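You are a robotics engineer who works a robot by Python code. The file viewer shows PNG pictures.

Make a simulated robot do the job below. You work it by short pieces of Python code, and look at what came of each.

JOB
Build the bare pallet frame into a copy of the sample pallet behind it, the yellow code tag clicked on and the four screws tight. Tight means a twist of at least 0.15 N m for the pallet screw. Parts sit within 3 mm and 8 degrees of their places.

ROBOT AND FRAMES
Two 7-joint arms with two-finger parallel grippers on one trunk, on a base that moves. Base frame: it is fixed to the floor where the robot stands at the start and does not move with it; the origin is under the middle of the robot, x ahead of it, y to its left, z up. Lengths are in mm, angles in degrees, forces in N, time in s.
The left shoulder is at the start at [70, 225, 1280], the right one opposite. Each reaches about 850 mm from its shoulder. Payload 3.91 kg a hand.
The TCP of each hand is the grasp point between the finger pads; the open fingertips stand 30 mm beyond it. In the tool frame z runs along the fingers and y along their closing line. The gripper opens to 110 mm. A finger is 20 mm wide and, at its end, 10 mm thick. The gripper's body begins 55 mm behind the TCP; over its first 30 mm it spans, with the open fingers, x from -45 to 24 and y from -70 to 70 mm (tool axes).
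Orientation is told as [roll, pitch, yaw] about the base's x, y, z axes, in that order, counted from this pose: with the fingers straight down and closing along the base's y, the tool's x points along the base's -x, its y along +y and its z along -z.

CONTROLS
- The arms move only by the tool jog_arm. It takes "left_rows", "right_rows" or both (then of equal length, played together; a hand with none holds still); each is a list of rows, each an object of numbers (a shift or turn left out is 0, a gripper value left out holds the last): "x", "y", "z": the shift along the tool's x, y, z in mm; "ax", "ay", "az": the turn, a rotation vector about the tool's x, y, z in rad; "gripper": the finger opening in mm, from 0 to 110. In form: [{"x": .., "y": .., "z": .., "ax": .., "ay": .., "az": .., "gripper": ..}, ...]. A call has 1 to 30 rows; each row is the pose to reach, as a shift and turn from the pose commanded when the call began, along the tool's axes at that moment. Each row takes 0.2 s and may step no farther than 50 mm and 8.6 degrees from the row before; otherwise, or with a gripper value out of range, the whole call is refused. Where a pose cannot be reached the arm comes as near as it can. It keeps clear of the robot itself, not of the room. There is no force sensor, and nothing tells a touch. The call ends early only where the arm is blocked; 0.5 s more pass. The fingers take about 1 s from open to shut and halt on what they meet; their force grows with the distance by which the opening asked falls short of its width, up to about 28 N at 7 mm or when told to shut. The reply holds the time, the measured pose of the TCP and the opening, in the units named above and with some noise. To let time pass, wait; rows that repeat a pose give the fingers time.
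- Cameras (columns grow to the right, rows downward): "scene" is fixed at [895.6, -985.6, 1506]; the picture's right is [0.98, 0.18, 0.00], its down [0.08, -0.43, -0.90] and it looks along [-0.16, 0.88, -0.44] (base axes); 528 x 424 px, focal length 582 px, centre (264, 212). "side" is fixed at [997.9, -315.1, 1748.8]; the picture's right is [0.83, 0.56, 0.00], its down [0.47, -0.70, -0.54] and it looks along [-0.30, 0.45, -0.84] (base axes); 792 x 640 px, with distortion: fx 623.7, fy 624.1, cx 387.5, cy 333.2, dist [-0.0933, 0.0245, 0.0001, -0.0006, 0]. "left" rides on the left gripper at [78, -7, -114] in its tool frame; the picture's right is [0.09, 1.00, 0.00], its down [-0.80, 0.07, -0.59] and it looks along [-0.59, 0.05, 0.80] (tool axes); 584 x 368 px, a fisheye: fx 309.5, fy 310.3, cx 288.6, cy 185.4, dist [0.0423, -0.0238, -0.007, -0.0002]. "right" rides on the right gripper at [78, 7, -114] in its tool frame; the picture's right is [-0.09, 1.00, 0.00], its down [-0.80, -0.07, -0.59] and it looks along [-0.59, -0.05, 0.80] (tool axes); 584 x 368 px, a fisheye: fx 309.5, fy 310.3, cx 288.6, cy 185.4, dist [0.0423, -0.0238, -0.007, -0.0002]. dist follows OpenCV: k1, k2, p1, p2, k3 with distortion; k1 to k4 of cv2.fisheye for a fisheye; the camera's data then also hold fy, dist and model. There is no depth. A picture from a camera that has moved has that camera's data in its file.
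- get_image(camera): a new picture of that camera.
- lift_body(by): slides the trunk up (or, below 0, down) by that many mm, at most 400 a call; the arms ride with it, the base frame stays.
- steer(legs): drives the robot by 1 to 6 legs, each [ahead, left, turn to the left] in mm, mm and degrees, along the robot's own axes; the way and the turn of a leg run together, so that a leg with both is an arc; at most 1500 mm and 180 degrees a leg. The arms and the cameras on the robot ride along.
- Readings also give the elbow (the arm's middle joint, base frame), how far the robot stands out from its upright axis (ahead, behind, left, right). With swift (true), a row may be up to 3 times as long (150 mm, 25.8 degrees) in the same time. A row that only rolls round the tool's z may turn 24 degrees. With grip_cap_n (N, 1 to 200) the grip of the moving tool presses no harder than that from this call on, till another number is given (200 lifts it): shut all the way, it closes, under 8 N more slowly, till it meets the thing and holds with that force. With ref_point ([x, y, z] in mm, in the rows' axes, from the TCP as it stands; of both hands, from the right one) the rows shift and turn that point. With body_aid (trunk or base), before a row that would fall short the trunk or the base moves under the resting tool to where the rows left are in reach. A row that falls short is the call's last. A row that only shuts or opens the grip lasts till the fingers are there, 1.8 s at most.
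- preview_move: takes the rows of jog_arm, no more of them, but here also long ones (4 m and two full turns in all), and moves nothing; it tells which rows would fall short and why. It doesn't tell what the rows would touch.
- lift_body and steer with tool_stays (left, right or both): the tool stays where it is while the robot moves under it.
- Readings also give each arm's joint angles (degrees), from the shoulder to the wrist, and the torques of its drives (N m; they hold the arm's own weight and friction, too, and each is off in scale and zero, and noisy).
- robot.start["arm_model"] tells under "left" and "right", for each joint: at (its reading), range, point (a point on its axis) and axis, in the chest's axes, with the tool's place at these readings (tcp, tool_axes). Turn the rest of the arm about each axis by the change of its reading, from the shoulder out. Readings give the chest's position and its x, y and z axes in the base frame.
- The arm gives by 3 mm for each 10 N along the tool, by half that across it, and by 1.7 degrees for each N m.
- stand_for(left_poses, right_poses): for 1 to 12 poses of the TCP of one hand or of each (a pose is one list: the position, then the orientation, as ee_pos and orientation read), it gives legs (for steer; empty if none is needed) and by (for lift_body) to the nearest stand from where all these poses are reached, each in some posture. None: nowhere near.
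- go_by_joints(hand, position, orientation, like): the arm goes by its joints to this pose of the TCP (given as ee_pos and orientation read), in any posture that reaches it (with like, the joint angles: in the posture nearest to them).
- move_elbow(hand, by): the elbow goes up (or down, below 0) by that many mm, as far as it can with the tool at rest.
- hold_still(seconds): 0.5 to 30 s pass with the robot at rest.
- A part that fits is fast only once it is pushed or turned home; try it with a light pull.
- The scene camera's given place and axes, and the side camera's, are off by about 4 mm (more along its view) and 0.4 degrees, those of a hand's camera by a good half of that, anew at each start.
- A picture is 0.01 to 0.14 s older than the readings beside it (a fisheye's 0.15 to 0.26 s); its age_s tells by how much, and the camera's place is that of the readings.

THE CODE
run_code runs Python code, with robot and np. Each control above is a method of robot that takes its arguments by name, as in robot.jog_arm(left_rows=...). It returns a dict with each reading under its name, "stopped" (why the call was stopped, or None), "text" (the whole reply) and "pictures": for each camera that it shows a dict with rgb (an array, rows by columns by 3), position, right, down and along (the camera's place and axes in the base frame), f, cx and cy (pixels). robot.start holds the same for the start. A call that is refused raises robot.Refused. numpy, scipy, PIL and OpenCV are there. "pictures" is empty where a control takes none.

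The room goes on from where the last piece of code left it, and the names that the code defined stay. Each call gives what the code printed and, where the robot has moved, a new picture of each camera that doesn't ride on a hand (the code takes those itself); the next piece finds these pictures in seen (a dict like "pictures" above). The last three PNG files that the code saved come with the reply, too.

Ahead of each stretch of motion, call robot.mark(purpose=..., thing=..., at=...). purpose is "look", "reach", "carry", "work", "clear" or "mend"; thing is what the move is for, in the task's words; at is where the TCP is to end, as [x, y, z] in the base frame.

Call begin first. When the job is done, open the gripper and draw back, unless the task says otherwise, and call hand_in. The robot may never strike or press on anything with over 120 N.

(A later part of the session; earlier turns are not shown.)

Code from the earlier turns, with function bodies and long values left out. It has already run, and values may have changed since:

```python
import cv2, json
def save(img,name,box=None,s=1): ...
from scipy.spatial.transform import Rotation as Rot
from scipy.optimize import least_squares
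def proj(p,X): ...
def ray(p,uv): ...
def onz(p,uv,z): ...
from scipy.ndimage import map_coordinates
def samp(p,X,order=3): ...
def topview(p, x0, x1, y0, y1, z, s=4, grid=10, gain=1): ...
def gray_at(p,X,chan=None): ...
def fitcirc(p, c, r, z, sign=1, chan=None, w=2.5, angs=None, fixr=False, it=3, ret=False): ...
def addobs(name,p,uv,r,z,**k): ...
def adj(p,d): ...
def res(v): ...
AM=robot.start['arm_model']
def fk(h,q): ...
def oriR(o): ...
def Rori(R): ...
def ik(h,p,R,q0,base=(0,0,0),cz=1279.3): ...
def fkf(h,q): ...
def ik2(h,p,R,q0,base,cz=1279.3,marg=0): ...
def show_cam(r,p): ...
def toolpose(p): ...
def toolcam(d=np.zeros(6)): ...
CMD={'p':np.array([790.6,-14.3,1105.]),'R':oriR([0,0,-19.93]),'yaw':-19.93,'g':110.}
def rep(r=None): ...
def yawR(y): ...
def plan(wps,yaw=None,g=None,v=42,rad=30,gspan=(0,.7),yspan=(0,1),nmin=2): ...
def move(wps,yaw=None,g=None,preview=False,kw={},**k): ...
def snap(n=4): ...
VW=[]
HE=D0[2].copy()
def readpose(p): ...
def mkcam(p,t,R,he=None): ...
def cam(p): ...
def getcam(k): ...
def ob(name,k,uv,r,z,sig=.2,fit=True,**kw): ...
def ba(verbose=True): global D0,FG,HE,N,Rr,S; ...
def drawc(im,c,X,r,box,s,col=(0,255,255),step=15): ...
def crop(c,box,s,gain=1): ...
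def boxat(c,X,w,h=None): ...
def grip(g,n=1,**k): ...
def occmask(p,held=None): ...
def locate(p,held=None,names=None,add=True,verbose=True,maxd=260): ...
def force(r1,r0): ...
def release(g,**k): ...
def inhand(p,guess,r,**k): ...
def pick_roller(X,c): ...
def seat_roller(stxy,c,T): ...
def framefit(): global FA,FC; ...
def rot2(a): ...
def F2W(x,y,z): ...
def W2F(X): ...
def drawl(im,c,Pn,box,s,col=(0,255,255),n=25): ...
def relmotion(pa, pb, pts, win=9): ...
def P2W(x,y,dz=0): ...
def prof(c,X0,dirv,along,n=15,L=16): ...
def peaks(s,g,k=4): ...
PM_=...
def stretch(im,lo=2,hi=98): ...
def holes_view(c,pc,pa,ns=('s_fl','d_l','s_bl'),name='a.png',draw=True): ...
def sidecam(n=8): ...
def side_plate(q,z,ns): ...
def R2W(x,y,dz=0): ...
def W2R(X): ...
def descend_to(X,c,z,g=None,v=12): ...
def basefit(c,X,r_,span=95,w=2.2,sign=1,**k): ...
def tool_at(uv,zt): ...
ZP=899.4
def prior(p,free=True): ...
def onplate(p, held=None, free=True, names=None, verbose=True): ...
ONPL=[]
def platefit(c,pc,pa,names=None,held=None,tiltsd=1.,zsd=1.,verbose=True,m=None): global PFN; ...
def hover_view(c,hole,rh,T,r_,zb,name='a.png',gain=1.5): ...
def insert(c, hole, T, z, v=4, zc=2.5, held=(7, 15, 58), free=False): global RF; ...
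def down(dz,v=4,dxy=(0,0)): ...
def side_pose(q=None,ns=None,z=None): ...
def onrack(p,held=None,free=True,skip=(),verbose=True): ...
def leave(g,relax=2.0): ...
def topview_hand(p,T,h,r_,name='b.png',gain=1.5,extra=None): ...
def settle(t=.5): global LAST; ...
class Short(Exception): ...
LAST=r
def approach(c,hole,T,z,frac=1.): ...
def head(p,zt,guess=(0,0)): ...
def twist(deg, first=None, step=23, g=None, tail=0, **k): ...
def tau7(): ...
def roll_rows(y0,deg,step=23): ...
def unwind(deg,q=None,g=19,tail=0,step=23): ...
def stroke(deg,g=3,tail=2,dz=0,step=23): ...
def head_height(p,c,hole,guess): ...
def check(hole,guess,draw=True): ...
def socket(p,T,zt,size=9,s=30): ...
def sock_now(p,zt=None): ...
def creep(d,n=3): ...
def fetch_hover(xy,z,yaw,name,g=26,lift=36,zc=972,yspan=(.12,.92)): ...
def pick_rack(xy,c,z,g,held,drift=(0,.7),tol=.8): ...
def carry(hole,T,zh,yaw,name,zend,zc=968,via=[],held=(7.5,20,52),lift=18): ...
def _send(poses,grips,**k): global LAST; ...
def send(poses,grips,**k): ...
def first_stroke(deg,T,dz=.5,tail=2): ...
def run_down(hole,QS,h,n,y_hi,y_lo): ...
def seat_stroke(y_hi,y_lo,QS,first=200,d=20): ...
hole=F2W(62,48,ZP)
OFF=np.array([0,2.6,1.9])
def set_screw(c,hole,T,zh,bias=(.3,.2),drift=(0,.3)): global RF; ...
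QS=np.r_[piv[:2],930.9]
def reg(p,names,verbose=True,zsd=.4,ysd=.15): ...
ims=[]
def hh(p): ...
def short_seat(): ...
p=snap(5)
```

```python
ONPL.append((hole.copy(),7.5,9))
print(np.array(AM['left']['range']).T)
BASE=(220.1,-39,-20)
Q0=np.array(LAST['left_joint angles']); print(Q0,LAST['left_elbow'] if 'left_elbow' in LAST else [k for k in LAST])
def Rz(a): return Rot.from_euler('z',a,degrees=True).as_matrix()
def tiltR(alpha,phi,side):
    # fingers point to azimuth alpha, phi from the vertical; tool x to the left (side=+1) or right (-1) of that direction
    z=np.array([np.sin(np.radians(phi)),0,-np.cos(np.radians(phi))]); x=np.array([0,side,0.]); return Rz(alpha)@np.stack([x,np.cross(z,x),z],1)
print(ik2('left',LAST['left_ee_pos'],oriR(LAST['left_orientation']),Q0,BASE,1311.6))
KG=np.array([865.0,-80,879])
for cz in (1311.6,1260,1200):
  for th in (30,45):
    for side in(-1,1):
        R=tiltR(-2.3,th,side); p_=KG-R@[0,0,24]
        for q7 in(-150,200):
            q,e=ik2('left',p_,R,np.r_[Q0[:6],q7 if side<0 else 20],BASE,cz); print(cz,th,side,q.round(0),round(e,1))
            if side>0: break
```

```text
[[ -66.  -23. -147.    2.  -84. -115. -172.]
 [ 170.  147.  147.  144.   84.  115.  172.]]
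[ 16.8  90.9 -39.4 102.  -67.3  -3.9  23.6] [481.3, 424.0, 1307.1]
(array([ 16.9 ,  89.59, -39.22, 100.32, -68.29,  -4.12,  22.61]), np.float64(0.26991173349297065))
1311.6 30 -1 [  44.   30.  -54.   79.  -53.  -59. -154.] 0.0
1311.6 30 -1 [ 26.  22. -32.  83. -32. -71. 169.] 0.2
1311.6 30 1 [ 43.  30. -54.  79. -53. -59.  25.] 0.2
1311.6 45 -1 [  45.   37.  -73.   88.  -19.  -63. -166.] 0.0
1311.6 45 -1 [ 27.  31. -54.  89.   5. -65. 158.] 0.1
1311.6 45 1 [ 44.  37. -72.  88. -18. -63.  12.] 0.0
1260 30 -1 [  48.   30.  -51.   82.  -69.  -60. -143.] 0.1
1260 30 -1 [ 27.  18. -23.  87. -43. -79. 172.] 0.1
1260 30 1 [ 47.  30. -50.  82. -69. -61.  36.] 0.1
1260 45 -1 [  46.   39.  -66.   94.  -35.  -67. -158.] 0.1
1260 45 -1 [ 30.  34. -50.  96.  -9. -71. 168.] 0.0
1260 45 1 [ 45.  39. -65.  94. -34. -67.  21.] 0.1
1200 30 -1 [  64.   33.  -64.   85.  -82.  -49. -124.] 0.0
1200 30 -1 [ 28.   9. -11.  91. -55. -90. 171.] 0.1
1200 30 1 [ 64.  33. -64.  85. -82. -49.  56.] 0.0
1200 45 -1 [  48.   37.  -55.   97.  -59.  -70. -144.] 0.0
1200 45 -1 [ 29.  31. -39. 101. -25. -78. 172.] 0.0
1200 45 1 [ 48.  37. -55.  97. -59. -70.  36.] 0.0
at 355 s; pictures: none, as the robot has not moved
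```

```python
SC={'BL':F2W(62,48,ZP),'BR':F2W(62,-48,ZP),'FL':F2W(-62,48,ZP),'FR':F2W(-62,-48,ZP)}
def keypose(X,al,phi,side=1,d=41,h=37,zt=24):
    R=tiltR(al,phi,side); return X+[0,0,h]-R@[d,0,zt],R
for cz in (1311.6,1250):
 for n,X in SC.items():
    out=[]
    q0,e=ik2('left',*keypose(X,-20,60),[44,37,-72,100,-18,-63,12],BASE,cz,3)
    for rng in (range(-20,-141,-20),range(0,101,20)):
        q=q0.copy(); al0=-20
        for al in rng:
            for a in np.linspace(al0,al,3)[1:]: q,e=ik2('left',*keypose(X,a,60),q,BASE,cz,3)
            al0=al; out.append((al,q.round(0).astype(int).tolist(),round(float(e),1)))
    print(cz,n)
    for o in sorted(out): print('   ',o)
```

```text
1311.6 BL
    (-140, [-63, 125, -14, 70, -12, 91, -92], 52.6)
    (-120, [-63, 111, -5, 67, -12, 89, -78], 21.3)
    (-100, [-39, 97, -18, 72, -15, 79, -68], 0.3)
    (-80, [26, 100, -92, 86, 23, 62, -33], 0.2)
    (-60, [30, 104, -102, 98, 36, 40, -22], 0.0)
    (-40, [31, 106, -108, 110, 42, 17, -18], 0.0)
    (-20, [33, 103, -111, 119, 48, -8, -16], 0.0)
    (0, [35, 95, -112, 124, 56, -34, -16], 0.1)
    (20, [38, 83, -111, 123, 69, -61, -21], 0.2)
    (40, [74, 68, -144, 116, 76, -92, -11], 0.3)
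    (60, [65, 63, -125, 106, 75, -112, -10], 0.1)
    (80, [4, 54, -29, 101, 0, -112, 31], 10.5)
    (100, [2, 45, -13, 90, -11, -112, 41], 58.1)
1311.6 BR
    (-140, [88, 54, -144, 58, -81, 77, -139], 36.7)
    (-120, [80, 66, -126, 59, -81, 75, -126], 0.3)
    (-100, [34, 91, -76, 86, -36, 62, -75], 0.0)
    (-80, [38, 100, -95, 101, 6, 48, -42], 0.1)
    (-60, [39, 103, -105, 112, 23, 27, -31], 0.0)
    (-40, [39, 101, -111, 121, 36, 3, -26], 0.1)
    (-20, [39, 93, -114, 127, 50, -22, -26], 0.1)
    (0, [39, 78, -114, 127, 71, -48, -34], 0.2)
    (20, [-18, 41, -37, 122, 81, -48, -76], 0.0)
    (40, [-14, 0, -15, 113, 80, -29, -102], 0.1)
    (60, [1, -20, 2, 101, 81, -12, -105], 7.6)
    (80, [15, -20, 17, 85, 81, -7, -95], 61.6)
    (100, [65, -20, 87, 50, 81, 48, -81], 40.4)
1311.6 FL
    (-140, [-63, 122, -23, 80, -5, 84, -95], 2.2)
    (-120, [-40, 109, -39, 84, -3, 80, -82], 0.0)
    (-100, [2, 106, -81, 91, 17, 72, -58], 0.2)
    (-80, [19, 107, -106, 99, 39, 58, -39], 0.1)
    (-60, [24, 108, -119, 107, 52, 40, -31], 0.0)
    (-40, [27, 106, -128, 117, 62, 21, -28], 0.0)
    (-20, [29, 99, -135, 124, 74, -1, -28], 0.0)
    (0, [42, 95, -144, 131, 81, -23, -30], 17.0)
    (20, [52, 93, -144, 135, 81, -46, -25], 47.0)
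    (40, [64, 84, -144, 130, 81, -76, -15], 66.4)
    (60, [66, 76, -134, 129, 36, -111, 36], 0.0)
    (80, [-33, 55, -5, 123, -12, -112, 49], 32.6)
    (100, [-34, 44, 6, 117, -12, -112, 48], 74.0)
1311.6 FR
    (-140, [-63, 115, 2, 89, -50, 71, -115], 0.0)
    (-120, [-14, 100, -39, 96, -44, 64, -99], 0.2)
    (-100, [11, 107, -80, 107, 0, 58, -65], 0.1)
    (-80, [18, 109, -99, 115, 25, 44, -49], 0.0)
    (-60, [20, 107, -111, 122, 43, 27, -42], 0.0)
    (-40, [20, 100, -120, 129, 60, 8, -41], 0.1)
    (-20, [17, 86, -122, 133, 81, -13, -45], 0.3)
    (0, [-47, 62, -46, 136, 80, -21, -62], 0.1)
    (20, [-45, 29, -35, 134, 81, -22, -83], 0.0)
    (40, [-38, -3, -24, 128, 81, -15, -98], 0.0)
    (60, [-27, -20, -12, 121, 81, -8, -99], 20.3)
    (80, [-19, -20, 0, 113, 81, -11, -90], 85.5)
    (100, [-1, -20, 19, 99, 81, -12, -84], 141.8)
1250 BL
    (-140, [-63, 125, -15, 64, -1, 100, -82], 14.9)
    (-120, [-50, 111, -17, 68, 11, 94, -56], 0.2)
    (-100, [-7, 105, -53, 81, 8, 81, -47], 0.0)
    (-80, [21, 109, -84, 94, 25, 63, -28], 0.1)
    (-60, [27, 115, -96, 107, 33, 42, -20], 0.0)
    (-40, [30, 118, -102, 119, 37, 19, -16], 0.0)
    (-20, [33, 116, -105, 129, 41, -6, -14], 0.0)
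    (0, [37, 108, -107, 135, 47, -34, -14], 0.1)
    (20, [41, 94, -107, 134, 62, -63, -21], 0.1)
    (40, [91, 86, -144, 129, 38, -90, 7], 0.3)
    (60, [63, 75, -110, 118, 56, -112, -4], 0.2)
    (80, [-9, 54, -8, 111, -11, -112, 30], 39.3)
    (100, [-7, 48, -2, 101, -11, -112, 35], 90.2)
1250 BR
    (-140, [-63, 129, -3, 73, -19, 93, -87], 0.2)
    (-120, [-47, 112, -3, 82, -33, 81, -83], 0.0)
    (-100, [14, 102, -56, 96, -23, 66, -62], 0.0)
    (-80, [30, 110, -83, 109, 6, 49, -37], 0.1)
    (-60, [35, 114, -94, 121, 19, 28, -27], 0.0)
    (-40, [37, 113, -102, 131, 29, 4, -24], 0.1)
    (-20, [38, 106, -107, 138, 41, -23, -24], 0.0)
    (0, [40, 88, -110, 138, 66, -51, -36], 0.0)
    (20, [-22, 29, -25, 132, 81, -46, -98], 0.0)
    (40, [-11, -10, -11, 123, 81, -25, -120], 0.0)
    (60, [1, -20, 1, 110, 81, -13, -114], 29.5)
    (80, [14, -20, 15, 96, 81, -7, -104], 82.6)
    (100, [75, -20, 95, 54, 81, 57, -86], 59.7)
1250 FL
    (-140, [-51, 128, -41, 86, 29, 87, -68], 0.1)
    (-120, [-29, 118, -56, 91, 27, 82, -58], 0.1)
    (-100, [-3, 115, -80, 98, 34, 73, -45], 0.1)
    (-80, [10, 118, -99, 106, 45, 60, -34], 0.0)
    (-60, [16, 120, -111, 116, 52, 43, -28], 0.0)
    (-40, [19, 120, -120, 126, 58, 25, -27], 0.0)
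    (-20, [24, 115, -128, 136, 67, 5, -29], 0.0)
    (0, [40, 104, -144, 141, 81, -16, -36], 6.9)
    (20, [54, 101, -144, 141, 81, -41, -31], 42.5)
    (40, [69, 98, -144, 141, 81, -69, -28], 67.0)
    (60, [-2, 88, -54, 139, 21, -112, 35], 2.0)
    (80, [-44, 53, 11, 133, -12, -112, 40], 47.0)
    (100, [-41, 42, 17, 127, -12, -112, 41], 95.7)
1250 FR
    (-140, [-60, 140, -39, 95, 61, 72, -41], 0.0)
    (-120, [-53, 132, -47, 102, 63, 63, -35], 0.0)
    (-100, [-47, 128, -57, 110, 66, 51, -31], 0.0)
    (-80, [-43, 125, -65, 120, 70, 37, -30], 0.0)
    (-60, [-42, 120, -71, 129, 74, 22, -32], 0.0)
    (-40, [-40, 112, -73, 139, 79, 6, -37], 0.0)
    (-20, [-12, 95, -95, 141, 81, -7, -45], 18.7)
    (0, [48, 91, -144, 141, 81, -27, -41], 56.4)
    (20, [63, 86, -144, 141, 81, -57, -33], 93.0)
    (40, [56, 75, -112, 141, 0, -112, 49], 23.8)
    (60, [-10, 77, -39, 139, 7, -112, 39], 61.8)
    (80, [-37, 52, 1, 134, -15, -112, 47], 106.4)
    (100, [-38, 41, 8, 130, -15, -112, 50], 148.4)
at 355 s; pictures: none, as the robot has not moved
```

```python
from scipy.ndimage import gaussian_filter
def hexfit(c,X,af=6.3,D=4.5,sig=.85,angs=np.arange(0,60,3.),ss=5,rmax=5.3,show=False):
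    # X: centre of the head's top. Angle = world azimuth of a flat's normal
    u=proj(c,X)[0]; w=14; x0,y0=int(u[0])-w,int(u[1])-w
    if x0<0 or y0<0 or x0+2*w>584 or y0+2*w>368: return None
    g=(np.arange(2*w*ss)+.5)/ss; U,V=np.meshgrid(x0+g,y0+g); d=ray(c,np.c_[U.ravel(),V.ravel()]); t=(X[2]-c['position'][2])/d[:,2]
    P_=(c['position']+d*t[:,None])[:,:2]-X[:2]; sl=d[:,:2]/-d[:,2:]; px=np.linalg.norm(X-c['position'])/310/ss
    img=c['rgb'][y0:y0+2*w,x0:x0+2*w].astype(float).mean(2)
    ds=lambda a:gaussian_filter(a.reshape(2*w*ss,-1),sig*ss,mode='nearest').reshape(2*w,ss,2*w,ss).mean((1,3))
    Pc=P_.reshape(2*w,ss,2*w,ss,2).mean((1,3))
    def model(v,m):
        Q=P_-v[:2]; a=np.radians(v[2]+60*np.arange(6)); n=np.stack([np.cos(a),np.sin(a)]); s=v[3]/2-Q@n; ins=np.clip(s.min(1)/px+.5,0,1)
        k=sl@n; dep=np.where(k>1e-6,np.maximum(s,0)/np.maximum(k,1e-6),1e3); j=dep.argmin(1); dm=dep.min(1); B=[]
        wall=np.clip((D-dm)/.3+.5,0,1)
        for i in range(6):
            if (sl.mean(0)@n[:,i])>.03: B.append(ins*wall*(j==i))
        B+=[ins*(1-wall),ins*wall*np.minimum(dm,D)/D]; th=np.arctan2(Q[:,1],Q[:,0]); rr=np.hypot(*Q.T); top=1-ins
        B+=[top,top*(rr-4.5)]+[top*f(k_*th) for k_ in(1,2,3) for f in(np.cos,np.sin)]
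        A_=np.stack([ds(b)[m] for b in B],1); x=np.linalg.solve(A_.T@A_+1e-4*np.eye(len(B)),A_.T@img[m]); return A_@x-img[m]
    m=np.hypot(*Pc.transpose(2,0,1))<rmax; v0=np.zeros(2)
    for it in range(2):
        s=least_squares(lambda v:np.r_[model(np.r_[v,0,af],m),model(np.r_[v,30,af],m)],v0,diff_step=None,x_scale=.1,max_nfev=8,jac='2-point') if False else None
        from scipy.optimize import minimize
        s=minimize(lambda v:sum((model(np.r_[v,a,af],m)**2).mean() for a in(0,30)),v0,method='Nelder-Mead',options=dict(initial_simplex=v0+np.array([[0,0],[.5,0],[0,.5]])/(1+2*it),xatol=.03,fatol=.05,maxfev=30)); v0=s.x
        m=np.hypot(*(Pc-v0).transpose(2,0,1))<rmax
    e=np.array([np.sqrt((model(np.r_[v0,a,af],m)**2).mean()) for a in angs]); a0=angs[e.argmin()]; v=np.r_[v0,a0,af]
    s=minimize(lambda v:(model(v,m)**2).mean(),v,method='Nelder-Mead',options=dict(initial_simplex=np.vstack([v,v+np.diag([.1,.1,3,.2])]),xatol=.02,fatol=.01,maxfev=70))
    return s.x,np.sqrt(s.fun),e.max()
for i,p_ in enumerate(VW[-50:]):
    if p_['r']['time_s']>150 and p_['cmd']['p'][1]>100: print(len(VW)-50+i,p_['cmd']['p'],p_['cmd']['yaw'],p_['r']['time_s'],'pose' in p_)
import time; t0=time.time()
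c=cam(VW[-1]); print(hexfit(c,SC['BL']+[.5,.3,8.3]),time.time()-t0)
```

```text
63 [717.26 201.46 931.  ] 24 152.5 True
64 [717.26 201.46 931.  ] 24 152.5 False
65 [717.26 201.46 931.  ] 24 153.3 False
66 [717.26 201.46 931.  ] -21 154.3 False
67 [717.26 201.46 931.  ] -66 155.3 False
68 [717.26 201.46 931.  ] -111 156.4 False
69 [717.26 201.46 931.  ] -156 157.5 False
73 [594.53 299.15 953.2 ] 38 175.4 True
74 [593.9  299.35 933.07] 38 177.0 True
75 [594.32 298.99 932.57] -284 180.7 True
76 [594.64 299.78 930.3 ] -286 189.2 True
77 [594.64 299.78 930.3 ] -286 198.2 True
78 [594.64 299.78 930.3 ] -286 206.9 True
79 [594.64 299.78 930.3 ] -246 217.2 True
83 [592.97 203.68 953.2 ] 10 229.4 True
84 [593.45 203.64 933.36] 10 231.1 True
85 [593.23 203.85 932.86] -306 234.9 True
86 [593.07 203.47 930.3 ] -307 243.6 True
87 [593.07 203.47 930.3 ] -307 252.1 True
88 [593.07 203.47 930.3 ] -307 260.6 True
89 [593.07 203.47 930.3 ] -247 270.5 True
93 [718.94 297.16 960.1 ] 3 283.6 True
94 [718.62 297.06 929.71] 3 285.9 True
95 [718.67 296.79 929.51] -97 287.6 True
96 [718.53 296.91 930.3 ] -97 296.9 True
97 [718.53 296.91 930.3 ] -97 306.2 True
98 [718.53 296.91 930.3 ] -97 306.7 True
99 [718.53 296.91 930.3 ] -97 324.5 True
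100 [718.53 296.91 930.3 ] -97 338.1 True
101 [718.53 296.91 930.3 ] -97 355.2 True
(array([ 0.29, -0.23, 25.49,  6.27]), np.float64(3.6879476233150017), np.float64(5.490960456793704)) 6.096966028213501
at 355 s; pictures: none, as the robot has not moved
```

```python
def hexview(i,n,rep_=True):
    p_=VW[i]; c=cam(p_); X=SC[n]+[.5,.3,8.3]; u=proj(c,X)[0]
    if not(15<u[0]<569 and 15<u[1]<353): return None
    X=fitcirc(c,X,3.3,X[2],w=2.2,it=5)[0]; r=hexfit(c,X,angs=np.arange(0,60,6.)); d=X-c['position']
    if r is None: return None
    print(i,n,'yaw',p_['cmd']['yaw'],'dist %.0f el %.0f'%(np.linalg.norm(d),np.degrees(np.arctan2(np.hypot(*d[:2]),-d[2]))),'off',(X-SC[n])[:2],r[0],'rms %.1f worst %.1f'%r[1:])
    im=stretch(topview(c,X[0]-7,X[0]+7,X[1]-7,X[1]+7,X[2],s=14,grid=0),1,99).copy(); a=np.radians(r[0][2]+30+60*np.arange(6))
    for t in a: cv2.circle(im,(int((7-r[0][1]-r[0][3]/1.732*np.sin(t))*14),int((7-r[0][0]-r[0][3]/1.732*np.cos(t))*14)),2,(255,0,0),-1)
    cv2.putText(im,'%d %s'%(i,n),(2,14),0,.5,(0,255,0),1); return im
ims=[hexview(i,n) for i,n in[(63,'BR'),(65,'BR'),(66,'BR'),(67,'BR'),(68,'BR'),(69,'BR'),(79,'FL'),(89,'FR'),(101,'BL'),(98,'FL'),(100,'FL'),(101,'FL')]]
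ims=[i for i in ims if i is not None]; ims+=[0*ims[0]]*(12-len(ims)); save(np.vstack([np.hstack(ims[:6]),np.hstack(ims[6:])]),'a.png')
```

```text
63 BR yaw 24 dist 165 el 28 off [-0.64  0.22] [ 0.12 -0.13  8.98  6.87] rms 10.8 worst 12.7
65 BR yaw 24 dist 164 el 29 off [-0.57 -0.89] [ 0.13 -0.05 11.16  6.97] rms 10.7 worst 12.4
66 BR yaw -21 dist 165 el 29 off [ 0.43 -0.12] [-0.1  -0.13  2.56  6.16] rms 11.9 worst 13.2
67 BR yaw -66 dist 164 el 29 off [ 0.84 -0.51] [0.2  0.17 3.27 6.63] rms 3.9 worst 6.1
68 BR yaw -111 dist 165 el 29 off [-0.2  -0.11] [ 0.05 -0.02  8.97  6.6 ] rms 4.3 worst 6.2
69 BR yaw -156 dist 165 el 28 off [-0.04 -0.03] [-0.33 -0.1   8.7   6.13] rms 11.3 worst 13.7
79 FL yaw -246 dist 165 el 29 off [0.09 1.  ] [-0.91 -0.62 40.68  5.92] rms 5.3 worst 5.6
89 FR yaw -247 dist 165 el 29 off [1.07 0.13] [-0.01 -0.08 51.99  6.11] rms 8.2 worst 9.8
101 BL yaw -97 dist 164 el 29 off [ 0.61 -0.01] [ 0.19  0.09 25.28  6.23] rms 3.7 worst 5.3
98 FL yaw -97 dist 207 el 46 off [0.6  0.48] [ 0.06  0.1  54.73  6.2 ] rms 4.4 worst 4.8
100 FL yaw -97 dist 207 el 46 off [0.47 0.53] [ 0.01 -0.06 54.42  6.43] rms 4.4 worst 5.4
101 FL yaw -97 dist 205 el 46 off [0.76 0.86] [-0.03  0.08 43.19  6.32] rms 4.7 worst 6.7
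at 355 s; pictures: a.png
```

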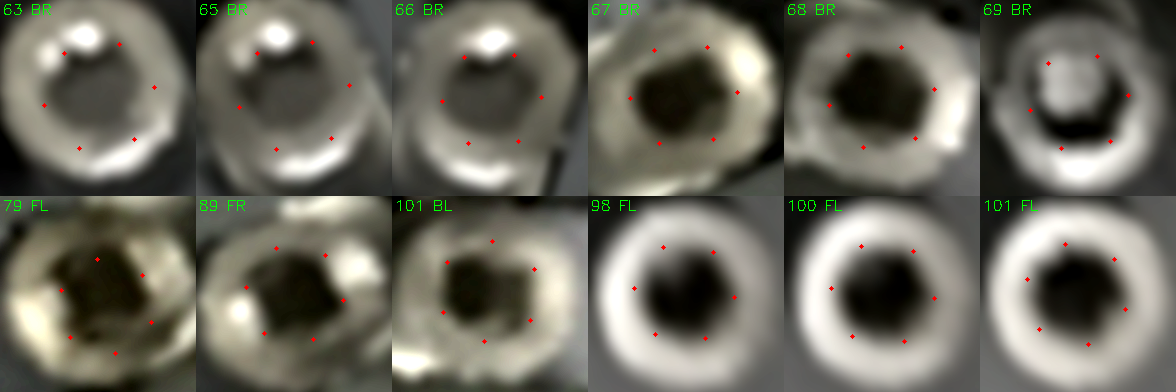

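```python
robot.mark(purpose='clear',thing='fourth pallet screw',at=[float(hole[0]),float(hole[1]),968.])
q=CMD['p'].copy()
send([(q+[0,0,.6],CMD['R'])]+[(q+[0,0,z],CMD['R']) for z in(6,18,30,36,36,36)],[16.5]*7); rep()
p=snap(8); c=onplate(p); iv=len(VW)-1
ims=[hexview(iv,n) for n in('BL','FL','FR','BR')]; ims=[i for i in ims if i is not None]; save(np.hstack(ims),'a.png'); save(crop(p,np.array([0,0,584,368]),2,1.2),'b.png')
```

```text
t 357.2 cmd [718.53 296.91 966.3 ] -97 meas [718.1, 297.2, 969.0] [0.0, -0.1, -97.1] w 16.1 
  q [18.9, 94.8, -37.6, 105.2, -70.6, -0.6, 25.6] tau [7.22, 9.45, 8.53, -0.65, 0.02, -0.1, -0.16] chest [226.2, -38.5, 1311.8]
on plate: tool [719.57 299.26 968.64] F [62.69 48.01] [  0.01  -0.09 -97.11] -cmd [1.04 2.35 2.34] shift [-1.33 -1.05  0.11] dang 0.02 (['B_f', 'n_fl'], 0.2)
102 BL yaw -97 dist 197 el 24 off [0.58 0.34] [ 0.16 -0.18 25.    6.97] rms 4.0 worst 5.2
102 FL yaw -97 dist 234 el 40 off [0.4  0.11] [-0.11 -0.18 54.72  6.93] rms 4.6 worst 6.3
102 FR yaw -97 dist 281 el 50 off [0.35 0.58] [ 0.55 -1.45  9.28  7.47] rms 0.3 worst 0.3
102 BR yaw -97 dist 251 el 44 off [1.32 0.34] [-0.26 -0.14 23.22  6.57] rms 0.2 worst 0.2
at 357 s; pictures: scene, side, a.png, b.png
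```

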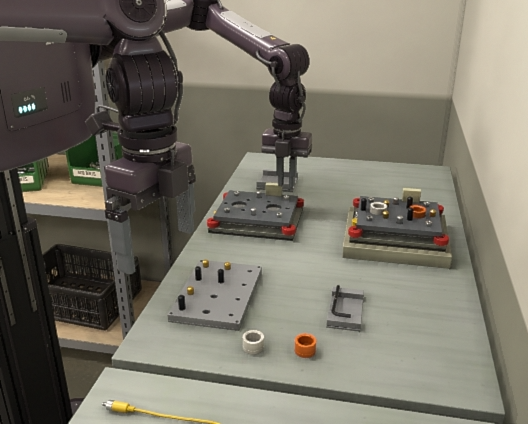

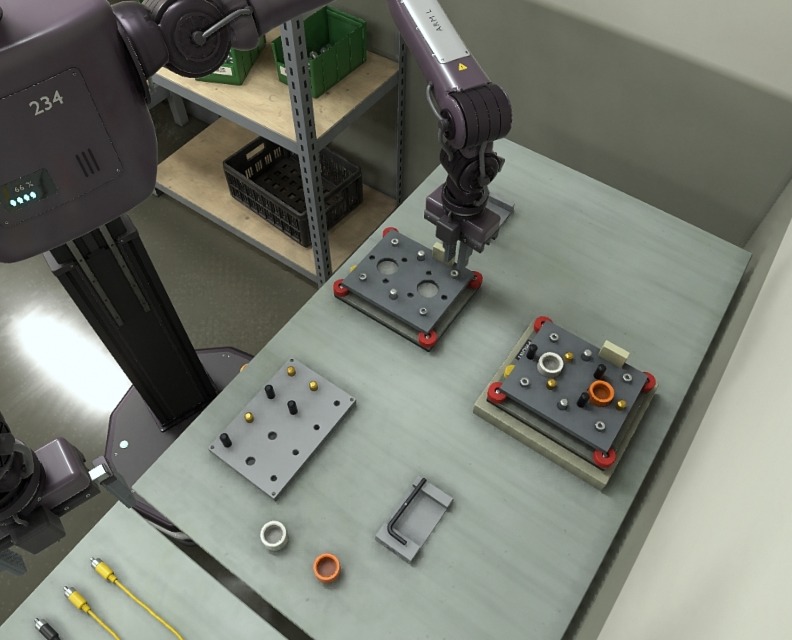

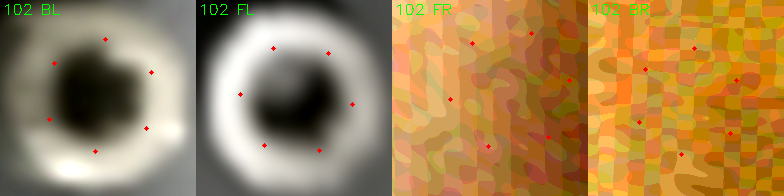

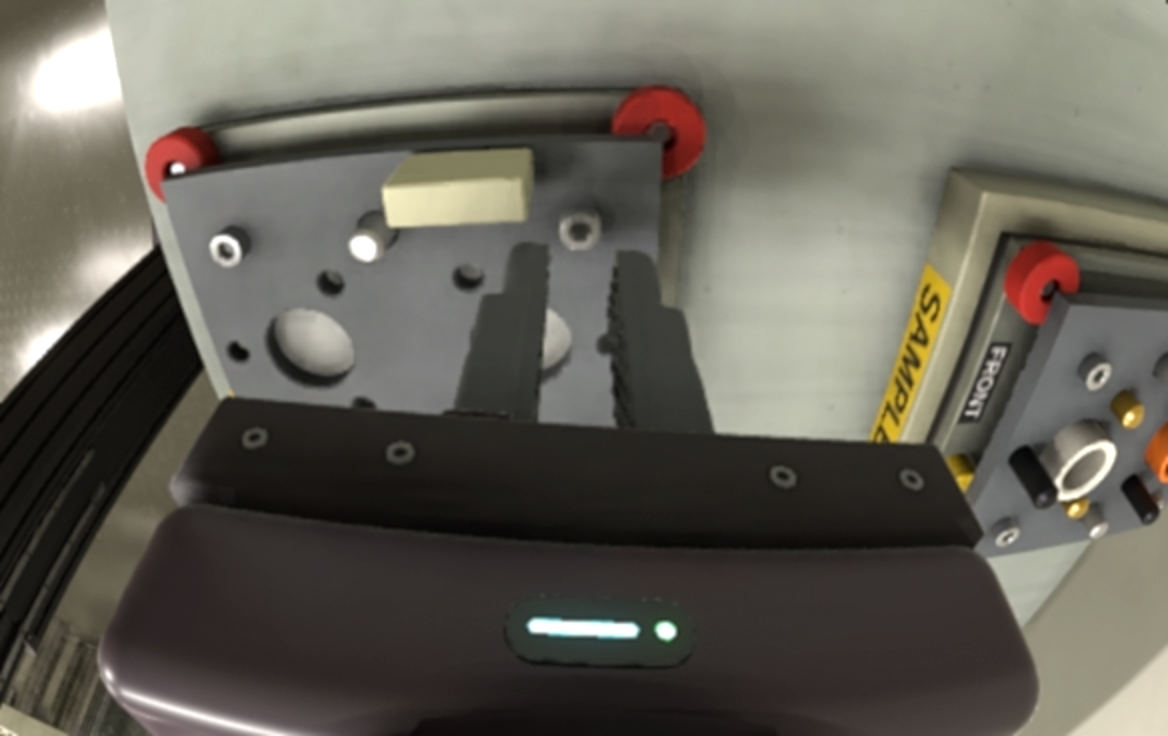

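```python
q=sidecam(12); KEY0=dict(q); b=boxat(q,[882,-78,872],110); im=crop(q,b,8,1.2); save(im,'a.png')
def apr(al,ph,ps): return Rz(al)@Rot.from_euler('y',-ph,degrees=True).as_matrix()@oriR([0,0,ps])
print(np.abs(apr(-2.3,30,90)-tiltR(-2.3,30,-1)).max(),np.abs(apr(20,60,-90)-tiltR(20,60,1)).max())
def gplan(wps,A0,A1,g=None,v=42,rad=30,spans=((0,1),)*3,gspan=(0,.7),dmax=8.2,nmin=2):
    pts=[CMD['p']]+[np.array(w,float) for w in wps]; path=[pts[0]]
    for i in range(1,len(pts)-1):
        a,b,c=pts[i-1:i+2]; la=np.linalg.norm(b-a); lc=np.linalg.norm(c-b)
        ra=min(rad,la*.5); rc=min(rad,lc*.5); s0=b+(a-b)/max(la,1e-9)*ra; s1=b+(c-b)/max(lc,1e-9)*rc
        path+=[(1-t)**2*s0+2*t*(1-t)*b+t*t*s1 for t in np.linspace(0,1,9)]
    path.append(pts[-1]); path=np.array(path); sl=np.r_[0,np.cumsum(np.linalg.norm(np.diff(path,axis=0),axis=1)+1e-9)]
    g0=CMD['g']; g1=g0 if g is None else g; n=max(nmin,int(np.ceil(sl[-1]/v))); A0=np.array(A0,float); A1=np.array(A1,float); sp=np.array(spans,float)
    dR=Rot.from_matrix(CMD['R']@apr(*A0).T).as_rotvec()
    while True:
        t=np.arange(1,n+1)/n; ta=min(.5,2./n)
        e=np.where(t<ta,t*t/(2*ta),np.where(t>1-ta,1-ta-(1-t)**2/(2*ta),t-ta/2))/(1-ta)
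        Rs=[Rot.from_rotvec(dR*(1-x)).as_matrix()@apr(*(A0+(A1-A0)*np.clip((x-sp[:,0])/(sp[:,1]-sp[:,0]),0,1))) for x in e]
        st=[np.degrees(Rot.from_matrix(a.T@b).magnitude()) for a,b in zip([CMD['R']]+Rs[:-1],Rs)]
        if np.diff(np.r_[0,e]).max()*sl[-1]<=v and max(st)<=dmax: break
        n+=1
    P_=np.stack([np.interp(e*sl[-1],sl,path[:,i]) for i in range(3)],1); eg=np.clip((t-gspan[0])/(gspan[1]-gspan[0]),0,1)
    return list(zip(P_,Rs)),list(g0+(g1-g0)*eg)
def simq(poses,q=None,cz=None):
    q=np.array(LAST['left_joint angles']) if q is None else q; cz=cz or LAST['chest position'][2]
    for i,(pp,RR) in enumerate(poses):
        q,e=ik2('left',pp,RR,q,BASE,cz,1)
        if i%4==0 or i==len(poses)-1 or e>1: print(i,pp.round(0),q.round(0),round(e,1))
    return q
AK=(-2.3,30,90); RK=apr(*AK); KG=np.array([865.0,-80,879]); PK=KG-RK@[0,0,24]; print(PK)
PH=PK-RK@[0,0,26]
poses,gs=gplan([[790,110,975],PK-RK@[0,0,70],PH-[0,.2,2]],(0,0,-97),AK,g=16,rad=60,spans=((0,1),(.3,.95),(0,.98)))
print(len(poses)); simq(poses); print(send(poses[:30],gs[:30],preview=True)['text'])
```

```text
2.220446049250313e-16 2.7755575615628914e-16
[853.01 -79.52 899.78]
26
0 [720. 293. 966.] [ 19.  92. -37. 103. -73.  -2.  27.] 0.0
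4 [744. 231. 969.] [ 45.  79. -54. 100. -83.  -9.  62.] 0.1
8 [769. 165. 972.] [ 67.  70. -75.  98. -83. -10. 102.] 0.0
12 [790.  97. 973.] [ 66.  61. -74.  98. -81. -19. 141.] 0.0
16 [802.  27. 969.] [ 52.  50. -56.  95. -83. -37. 171.] 11.1
17 [805.  10. 967.] [ 41.  43. -41.  94. -83. -47. 171.] 24.1
18 [808.  -8. 966.] [ 32.  34. -28.  92. -83. -60. 171.] 28.8
19 [810. -25. 964.] [ 26.  23. -18.  91. -83. -74. 171.] 23.2
20 [813. -43. 962.] [ 23.   7.  -2.  91. -83. -91. 164.] 0.0
24 [838. -79. 924.] [ 24.  20. -28.  88. -37. -76. 171.] 0.0
25 [840. -79. 920.] [ 24.  21. -28.  87. -36. -75. 171.] 0.1
left hand would fall short: row 17, 18, 19, 20, 21, 22, 23, 24, 25, 26 (row 17: joint 5, 7 at its end (1 is at the shoulder); short by 9.0 mm and 4.0 degrees; another posture of the arm reaches the last pose; with body_aid the robot looks for a place from which the rows are in reach)
at 357 s; pictures: scene, side, a.png
```

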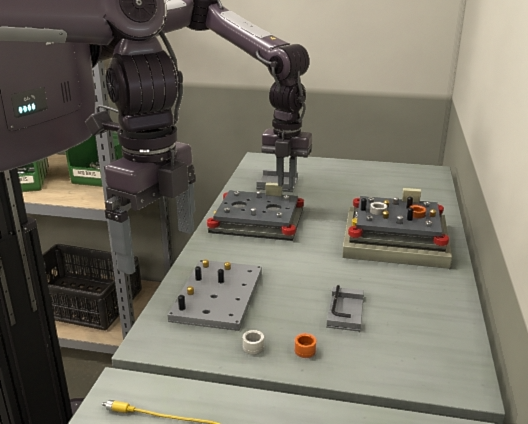

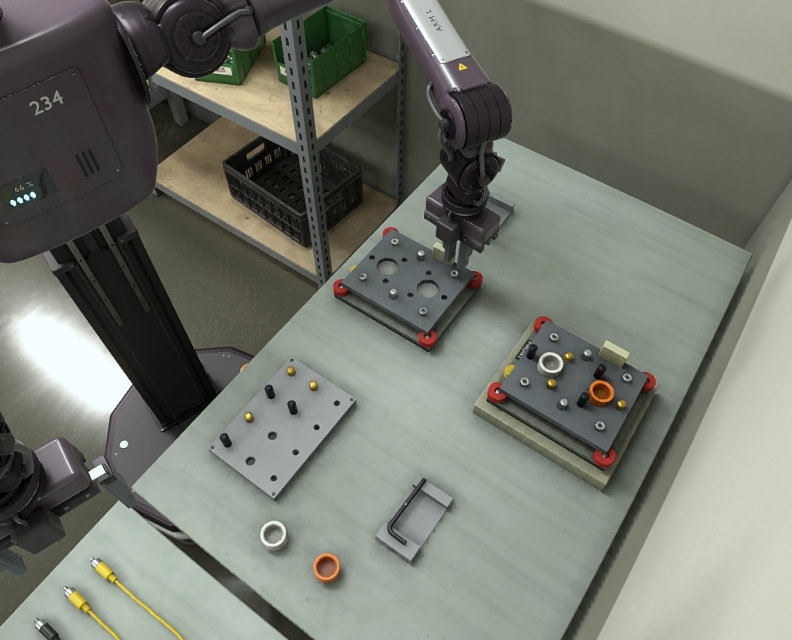

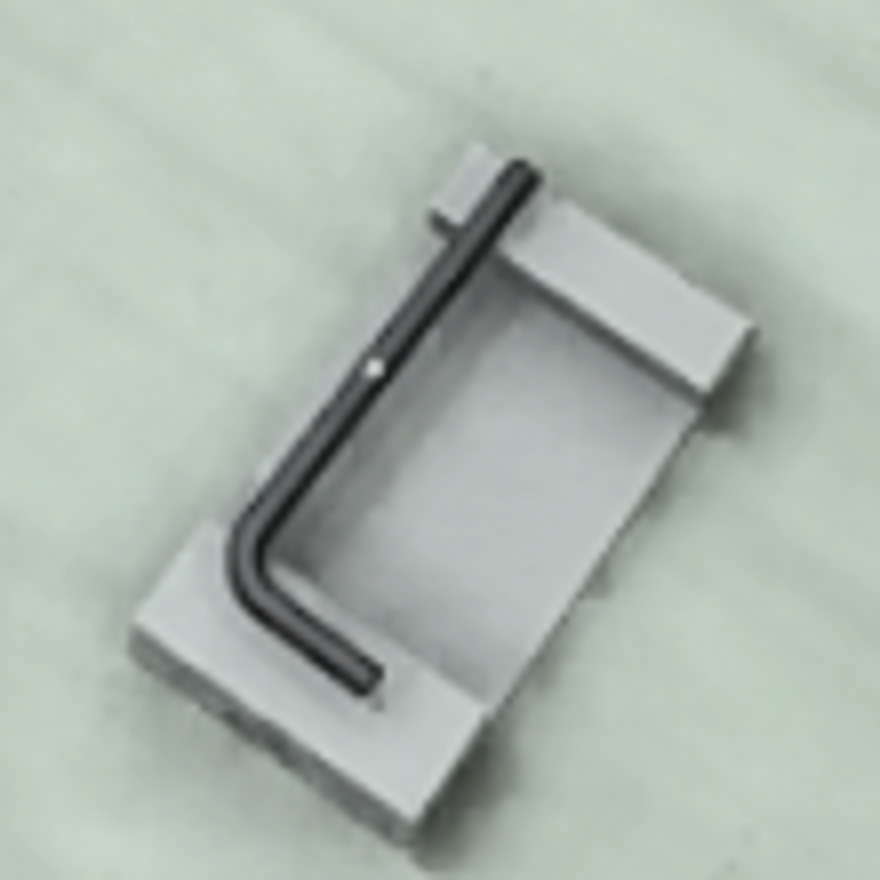

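```python
AK=(-2.3,30,-270)
poses,gs=gplan([[790,110,975],PK-RK@[0,0,70],PH-[0,.2,2]],(0,0,-97),AK,g=16,rad=60,spans=((0,1),(.2,.9),(0,.98)))
print(len(poses)); qk=simq(poses); print(send(poses[:30],gs[:30],preview=True)['text'])
# the gripper's shape, from the hand picture
p=VW[-1]; tc=toolcam(HE)
for uv in [(265,121),(257,122),(252,147),(242,147),(229,204),(319,126),(326,130),(331,154),(341,155),(355,215),(113,199),(470,223),(87,247),(492,276)]:
    d=ray(tc,uv)[0]; out=[]
    for x in(10,24):
        t=(x-tc['position'][0])/d[0]; out.append((tc['position']+t*d).round(1))
    print(uv,out)
```

```text
25
0 [720. 293. 967.] [ 19.  92. -36. 103. -73.  -2.  23.] 0.0
4 [745. 228. 970.] [ 47.  79. -56. 100. -83.  -9.   0.] 0.1
8 [771. 159. 973.] [ 55.  70. -63. 101. -82. -17. -22.] 0.0
12 [792.  88. 973.] [ 59.  61. -66. 101. -81. -26. -46.] 0.0
16 [804.  15. 968.] [ 62.  51. -72.  99. -78. -36. -71.] 0.0
20 [817. -57. 959.] [ 67.  39. -80.  93. -72. -44. -99.] 0.0
24 [840. -79. 920.] [  68.   34.  -87.   83.  -61.  -43. -125.] 0.1
every row is in reach
(265, 121) [array([ 10. , -14. ,  30.3]), array([ 24. , -12.5,   0.2])]
(257, 122) [array([ 10. , -18.1,  28.4]), array([ 24. , -15.8,  -1.3])]
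(252, 147) [array([ 10. , -17.8,   1.8]), array([ 24. , -15.6, -22.5])]
(242, 147) [array([ 10. , -22.3,   1.2]), array([ 24. , -19.1, -23. ])]
(229, 204) [array([ 10. , -21.7, -38.3]), array([ 24. , -18.7, -54.6])]
(319, 126) [array([10. , 14.7, 29.6]), array([24. , 10.4, -0.3])]
(326, 130) [array([10. , 18. , 25.5]), array([24. , 13.1, -3.6])]
(331, 154) [array([10. , 18. ,  1.1]), array([ 24. ,  13. , -23.1])]
(341, 155) [array([10. , 22.6,  1. ]), array([ 24. ,  16.7, -23.2])]
(355, 215) [array([ 10. ,  22.2, -39.5]), array([ 24. ,  16.4, -55.6])]
(113, 199) [array([ 10. , -65. , -41.1]), array([ 24. , -53.2, -56.8])]
(470, 223) [array([ 10. ,  70. , -40.9]), array([ 24. ,  54.6, -56.7])]
(87, 247) [array([ 10. , -63.8, -64.7]), array([ 24. , -52.2, -75.7])]
(492, 276) [array([ 10. ,  67. , -67.2]), array([ 24. ,  52.2, -77.7])]
at 357 s; pictures: scene, side
```

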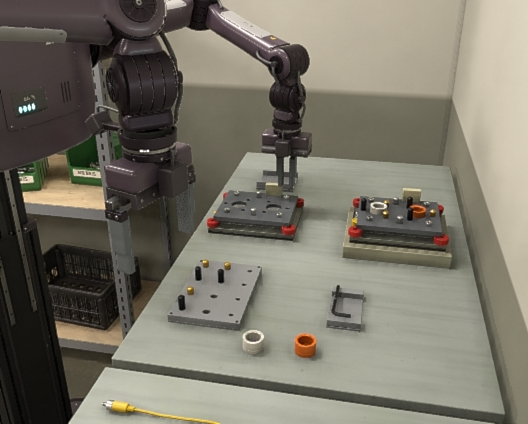

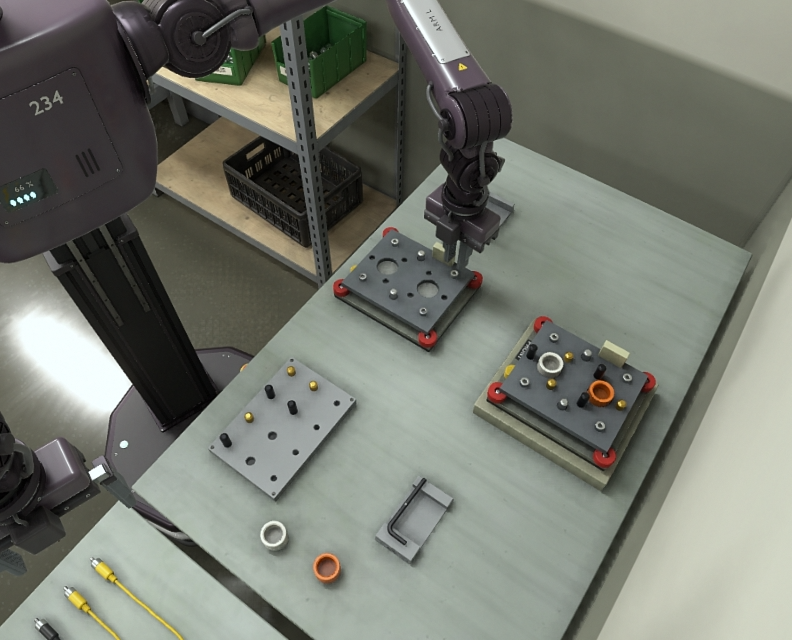

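```python
robot.mark(purpose='reach',thing='hex key',at=PK.tolist())
send(poses+poses[-1:]*2,gs+gs[-1:]*2); CMD['A']=AK; rep()
p=snap(8); save(crop(p,np.array([0,0,584,368]),2,1.2),'a.png'); c=prior(p,False); print(c['t'],c['t']-CMD['p'],np.degrees(Rot.from_matrix(c['R']@CMD['R'].T).as_rotvec()))
b=boxat(c,[870,-85,879],200,200); im=crop(c,b,5,1.3); drawl(im,c,np.array([[867,-29.5,879],[863.3,-121,879],[896,-122,879]]),b,5); save(im,'b.png')
```

```text
t 363.5 cmd [840.02 -79.2  920.3 ] -97 meas [839.8, -78.9, 923.0] [-30.0, 0.2, 87.6] w 16.1 
  q [75.0, 34.2, -96.4, 85.6, -60.0, -38.6, -118.0] tau [17.6, 0.94, 8.99, 1.65, 0.51, -0.78, -0.05] chest [227.3, -41.5, 1311.5]
[839.78 -78.14 922.96] [-0.24  1.05  2.66] [-0.23  0.03 -0.09]
at 363 s; pictures: scene, side, a.png, b.png
```

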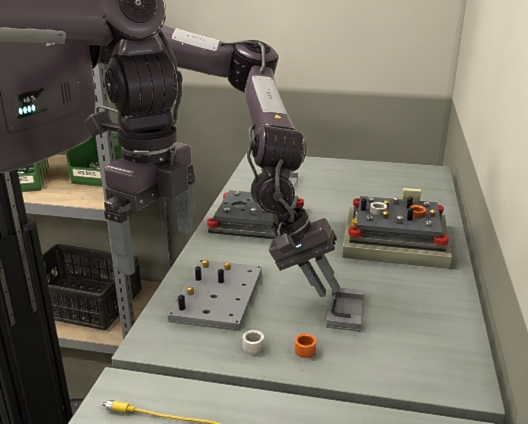

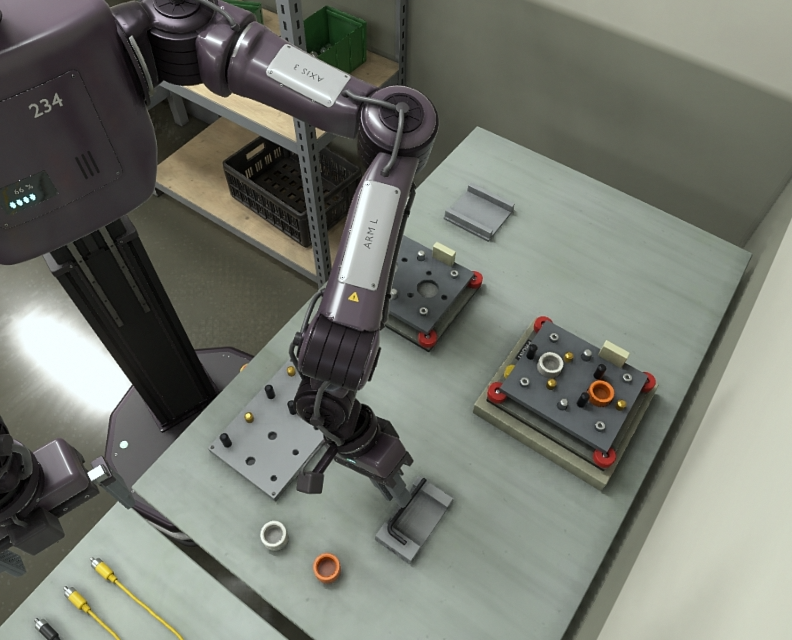

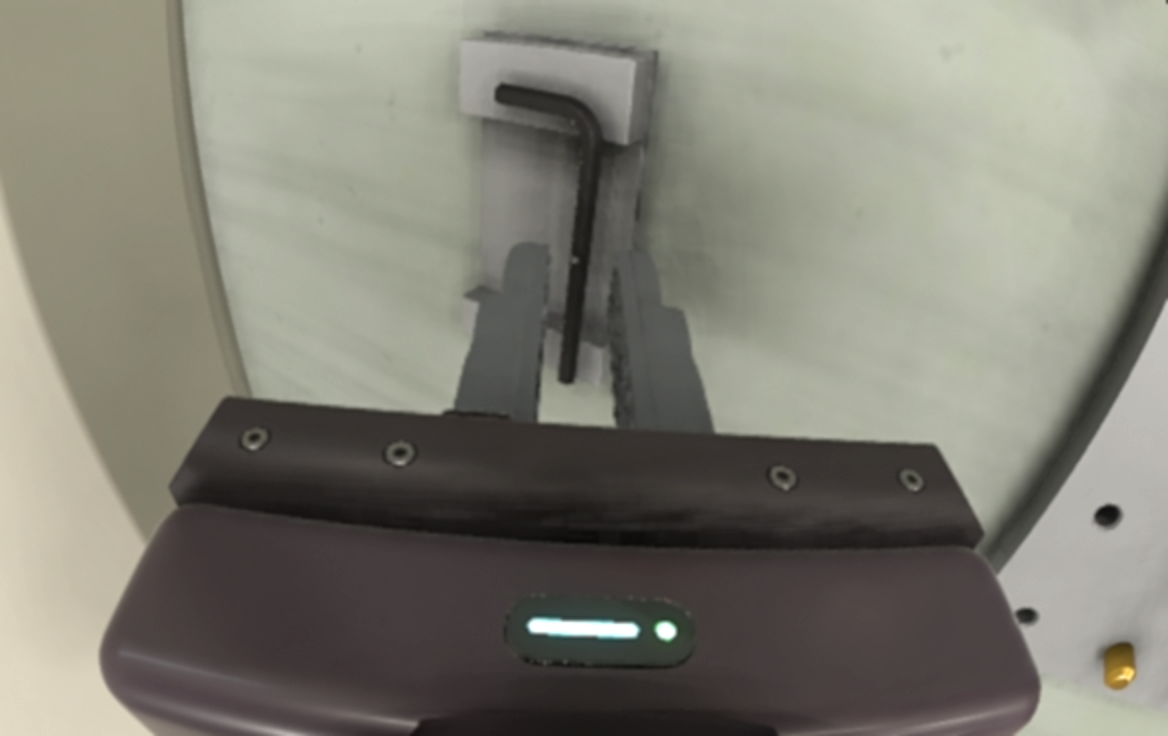

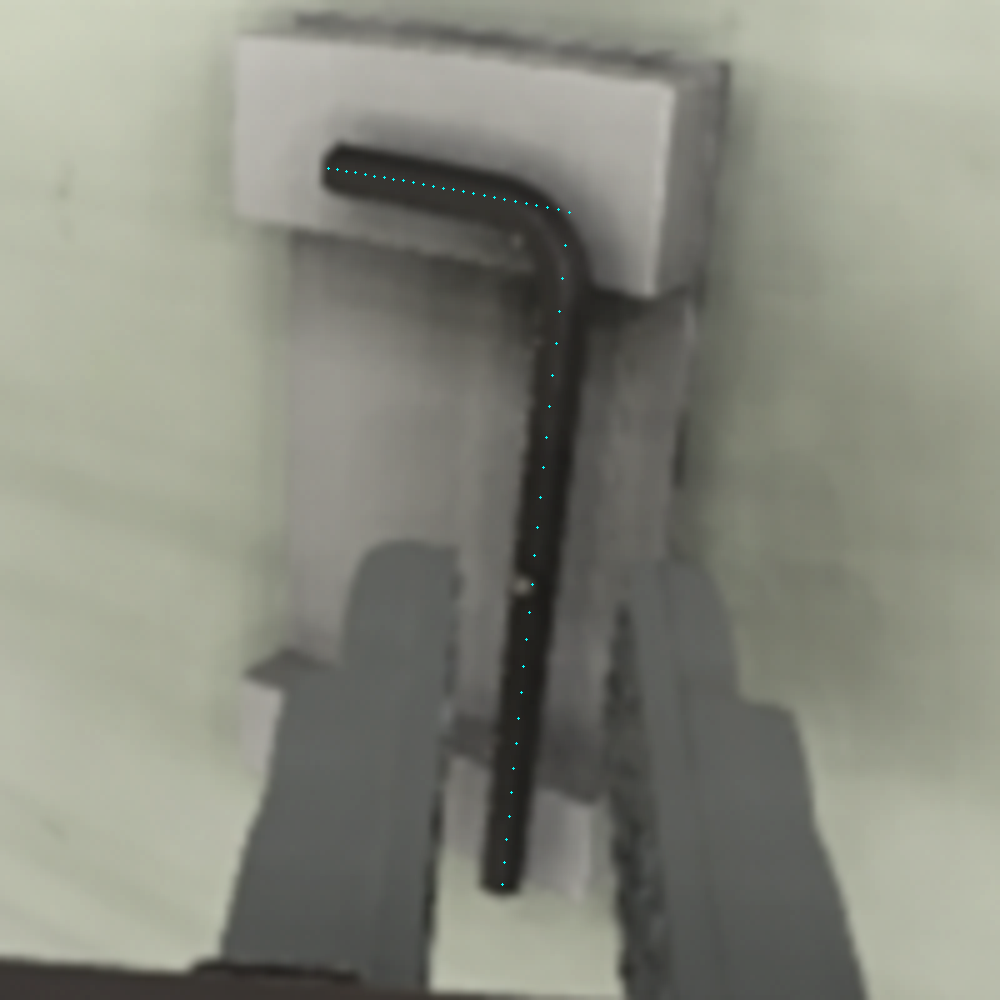

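```python
from scipy.spatial import ConvexHull
# key frame: origin at the legs' crossing, +X along the long leg, +Y along the short leg, flats at +-Z
KP=dict(Ll=91.6,Ls=32.7,af=6.0,rb=11.)
def keypts(c,C,Rk,kp,step=2.5,ends=True):
    out=[]; a=np.radians(np.arange(6)*60); rc=kp['af']/np.sqrt(3); cl=Rk.T@(c['position']-C)
    for leg,(ax,sd,L) in enumerate((([1,0,0],[0,1,0],kp['Ll']),([0,1,0],[1,0,0],kp['Ls']))):
        ax=np.array(ax,float); sd=np.array(sd,float); ring=rc*(np.outer(np.cos(a),sd)+np.outer(np.sin(a),[0,0,1])); V=np.vstack([ring+ax*kp['rb'],ring+ax*L])
        w=V.mean(0)-cl; w/=np.linalg.norm(w); e1=np.cross(w,ax); e1/=np.linalg.norm(e1); e2=np.cross(w,e1); D=V-cl; uv=np.c_[D@e1,D@e2]/(D@w)[:,None]; h=ConvexHull(uv).vertices
        for i,j in zip(h,np.roll(h,-1)):
            if i<6 and j<6: continue
            end=i>=6 and j>=6; ln=np.linalg.norm(V[j]-V[i])
            if end and not ends: continue
            for t in ([.3,.7] if end else np.arange(1.5,ln-1.4,step)/ln):
                X=V[i]+(V[j]-V[i])*t; out.append((leg,end,X,(V[j]-V[i])/ln,ax*min(X@ax,L-3)))
    return out
def keyfit(cams,C,Rk,kp=None,sd=(1,1,1,2,2,2),free=(),masks=None,w=3,it=4,extra=None,verbose=True,tz=None):
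    kp=dict(kp or KP); C0=np.array(C,float); R0_=Rk.copy(); v=np.zeros(6+len(free)+len(cams)); kp0=dict(kp)
    for k in range(it):
        obs=[]; ww=w if k<2 else 1.8
        for ic,c in enumerate(cams):
            gray=c['rgb'].astype(float).mean(2)
            for leg,end,X,tv,Xi in keypts(c,C,Rk,kp):
                u,u2,ui=proj(c,C+np.array([X,X+.3*tv,Xi])@Rk.T); n=np.array([(u2-u)[1],-(u2-u)[0]]); n/=np.linalg.norm(n)
                if n@(u-ui)<0: n=-n
                if not(5<u[0]<gray.shape[1]-5 and 5<u[1]<gray.shape[0]-5): continue
                if masks and masks[ic] is not None and masks[ic](u,X,leg): continue
                s=np.arange(-ww,ww+.01,.1); pr=map_coordinates(gray,[u[1]-.5+s*n[1],u[0]-.5+s*n[0]],order=3,mode='nearest'); g=np.gradient(pr,.1); j=g.argmax()
                if j in(0,len(s)-1) or g[j]<5: continue
                m=(g>.5*g[j])&(np.abs(s-s[j])<1.3); so=(s[m]*(g[m]-.5*g[j])).sum()/(g[m]-.5*g[j]).sum()
                obs.append((ic,leg,end,X,n,u+so*n,min(1,g[j]/18),dict(kp)))
        def unpack(v):
            kq=dict(kp0)
            for i,f in enumerate(free): kq[f]=kp0[f]+v[6+i]
            return C0+R0_@v[:3],R0_@Rot.from_rotvec(np.radians(v[3:6])).as_matrix(),kq
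        ics=np.array([o[0] for o in obs]); lg=np.array([o[1] for o in obs]); en=np.array([o[2] for o in obs]); XX=np.array([o[3] for o in obs]); NN=np.array([o[4] for o in obs]); UU=np.array([o[5] for o in obs]); WW=np.array([o[6] for o in obs]); kc=dict(kp)
        def res(v,raw=False):
            C_,R_,kq=unpack(v); X=XX.copy(); X[en&(lg==0),0]+=kq['Ll']-kc['Ll']; X[en&(lg==1),1]+=kq['Ls']-kc['Ls']; r=np.zeros(len(X))
            for ic,c in enumerate(cams):
                m=ics==ic
                if m.any(): r[m]=((proj(c,C_+X[m]@R_.T)-UU[m])*NN[m]).sum(1)+v[6+len(free)+ic]
            if raw: return r
            return np.r_[r*WW/.25,v[:6]/np.array(sd),v[6:6+len(free)]/3,v[6+len(free):]/.5,[] if extra is None else extra(C_,R_)]
        s=least_squares(res,v,loss='soft_l1'); v=s.x; C,Rk,kp=unpack(v)
    r=res(v,True)
    if verbose: print('key: shift',v[:6],{f:round(kp[f],2) for f in free},'bias',v[6+len(free):],'n',[(int(((ics==i)&(lg==0)).sum()),int(((ics==i)&(lg==1)).sum()),int(((ics==i)&en).sum())) for i in range(len(cams))],'mad %.2f'%np.median(np.abs(r)))
    keyfit.obs=(ics,UU); return C,Rk,kp
def keydraw(c,C,Rk,kp,b,s,gain=1.3,im=None):
    im=crop(c,b,s,gain) if im is None else im
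    for leg,end,X,tv,Xi in keypts(c,C,Rk,kp,step=2):
        u=(proj(c,C+Rk@X)[0]-b[:2])*s; cv2.circle(im,(int(u[0]),int(u[1])),1,(0,255,255),-1)
    return im
Rk0=Rz(-2.3)@np.array([[0,1,0],[1,0,0],[0,0,-1.]]).T; C0=np.array([863.3,-121,879])
CK,RKEY,kp=keyfit([c,KEY0],C0,Rk0,sd=(3,3,3,.05,.05,2),free=('Ll','Ls')); print(CK,RKEY[:,0],np.degrees(np.arctan2(RKEY[1,1],RKEY[0,1])))
print('in tool',c['R'].T@(CK-c['t']),c['R'].T@RKEY)
save(keydraw(c,CK,RKEY,kp,boxat(c,[870,-88,879],110,170),6),'a.png'); save(keydraw(KEY0,CK,RKEY,kp,boxat(KEY0,[872,-80,879],80),10,1.1),'b.png')
for nm,uv in dict(railc=(668,85),railn=(652,295),railf=(237,38),railfn=(240,215),floor=(728,62)).items():
    u=np.array(uv)/5+b[:2]; print(nm,onz(c,u,876)[0],onz(c,u,863)[0])
```

```text
key: shift [ 0.74 -0.54  0.7  -0.    0.02  0.74] {'Ll': np.float64(91.42), 'Ls': np.float64(32.67)} bias [-0.35 -0.07] n [(69, 22, 12), (70, 22, 12)] mad 0.07
[ 862.79 -120.24  878.3 ] [0.05 1.   0.  ] -3.03674048002161
in tool [40.92  0.96 51.19] [[-1.    0.01 -0.  ]
 [-0.01 -0.87  0.5 ]
 [ 0.    0.5   0.87]]
railc [ 854.18 -136.    876.  ] [ 860.22 -134.41  863.  ]
railn [ 853.98 -112.69  876.  ] [ 860.   -109.12  863.  ]
railf [ 912.54 -136.69  876.  ] [ 923.51 -135.15  863.  ]
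railfn [ 912.24 -113.87  876.  ] [ 923.18 -110.4   863.  ]
floor [ 847.64 -139.33  876.  ] [ 853.12 -138.01  863.  ]
at 363 s; pictures: a.png, b.png
```

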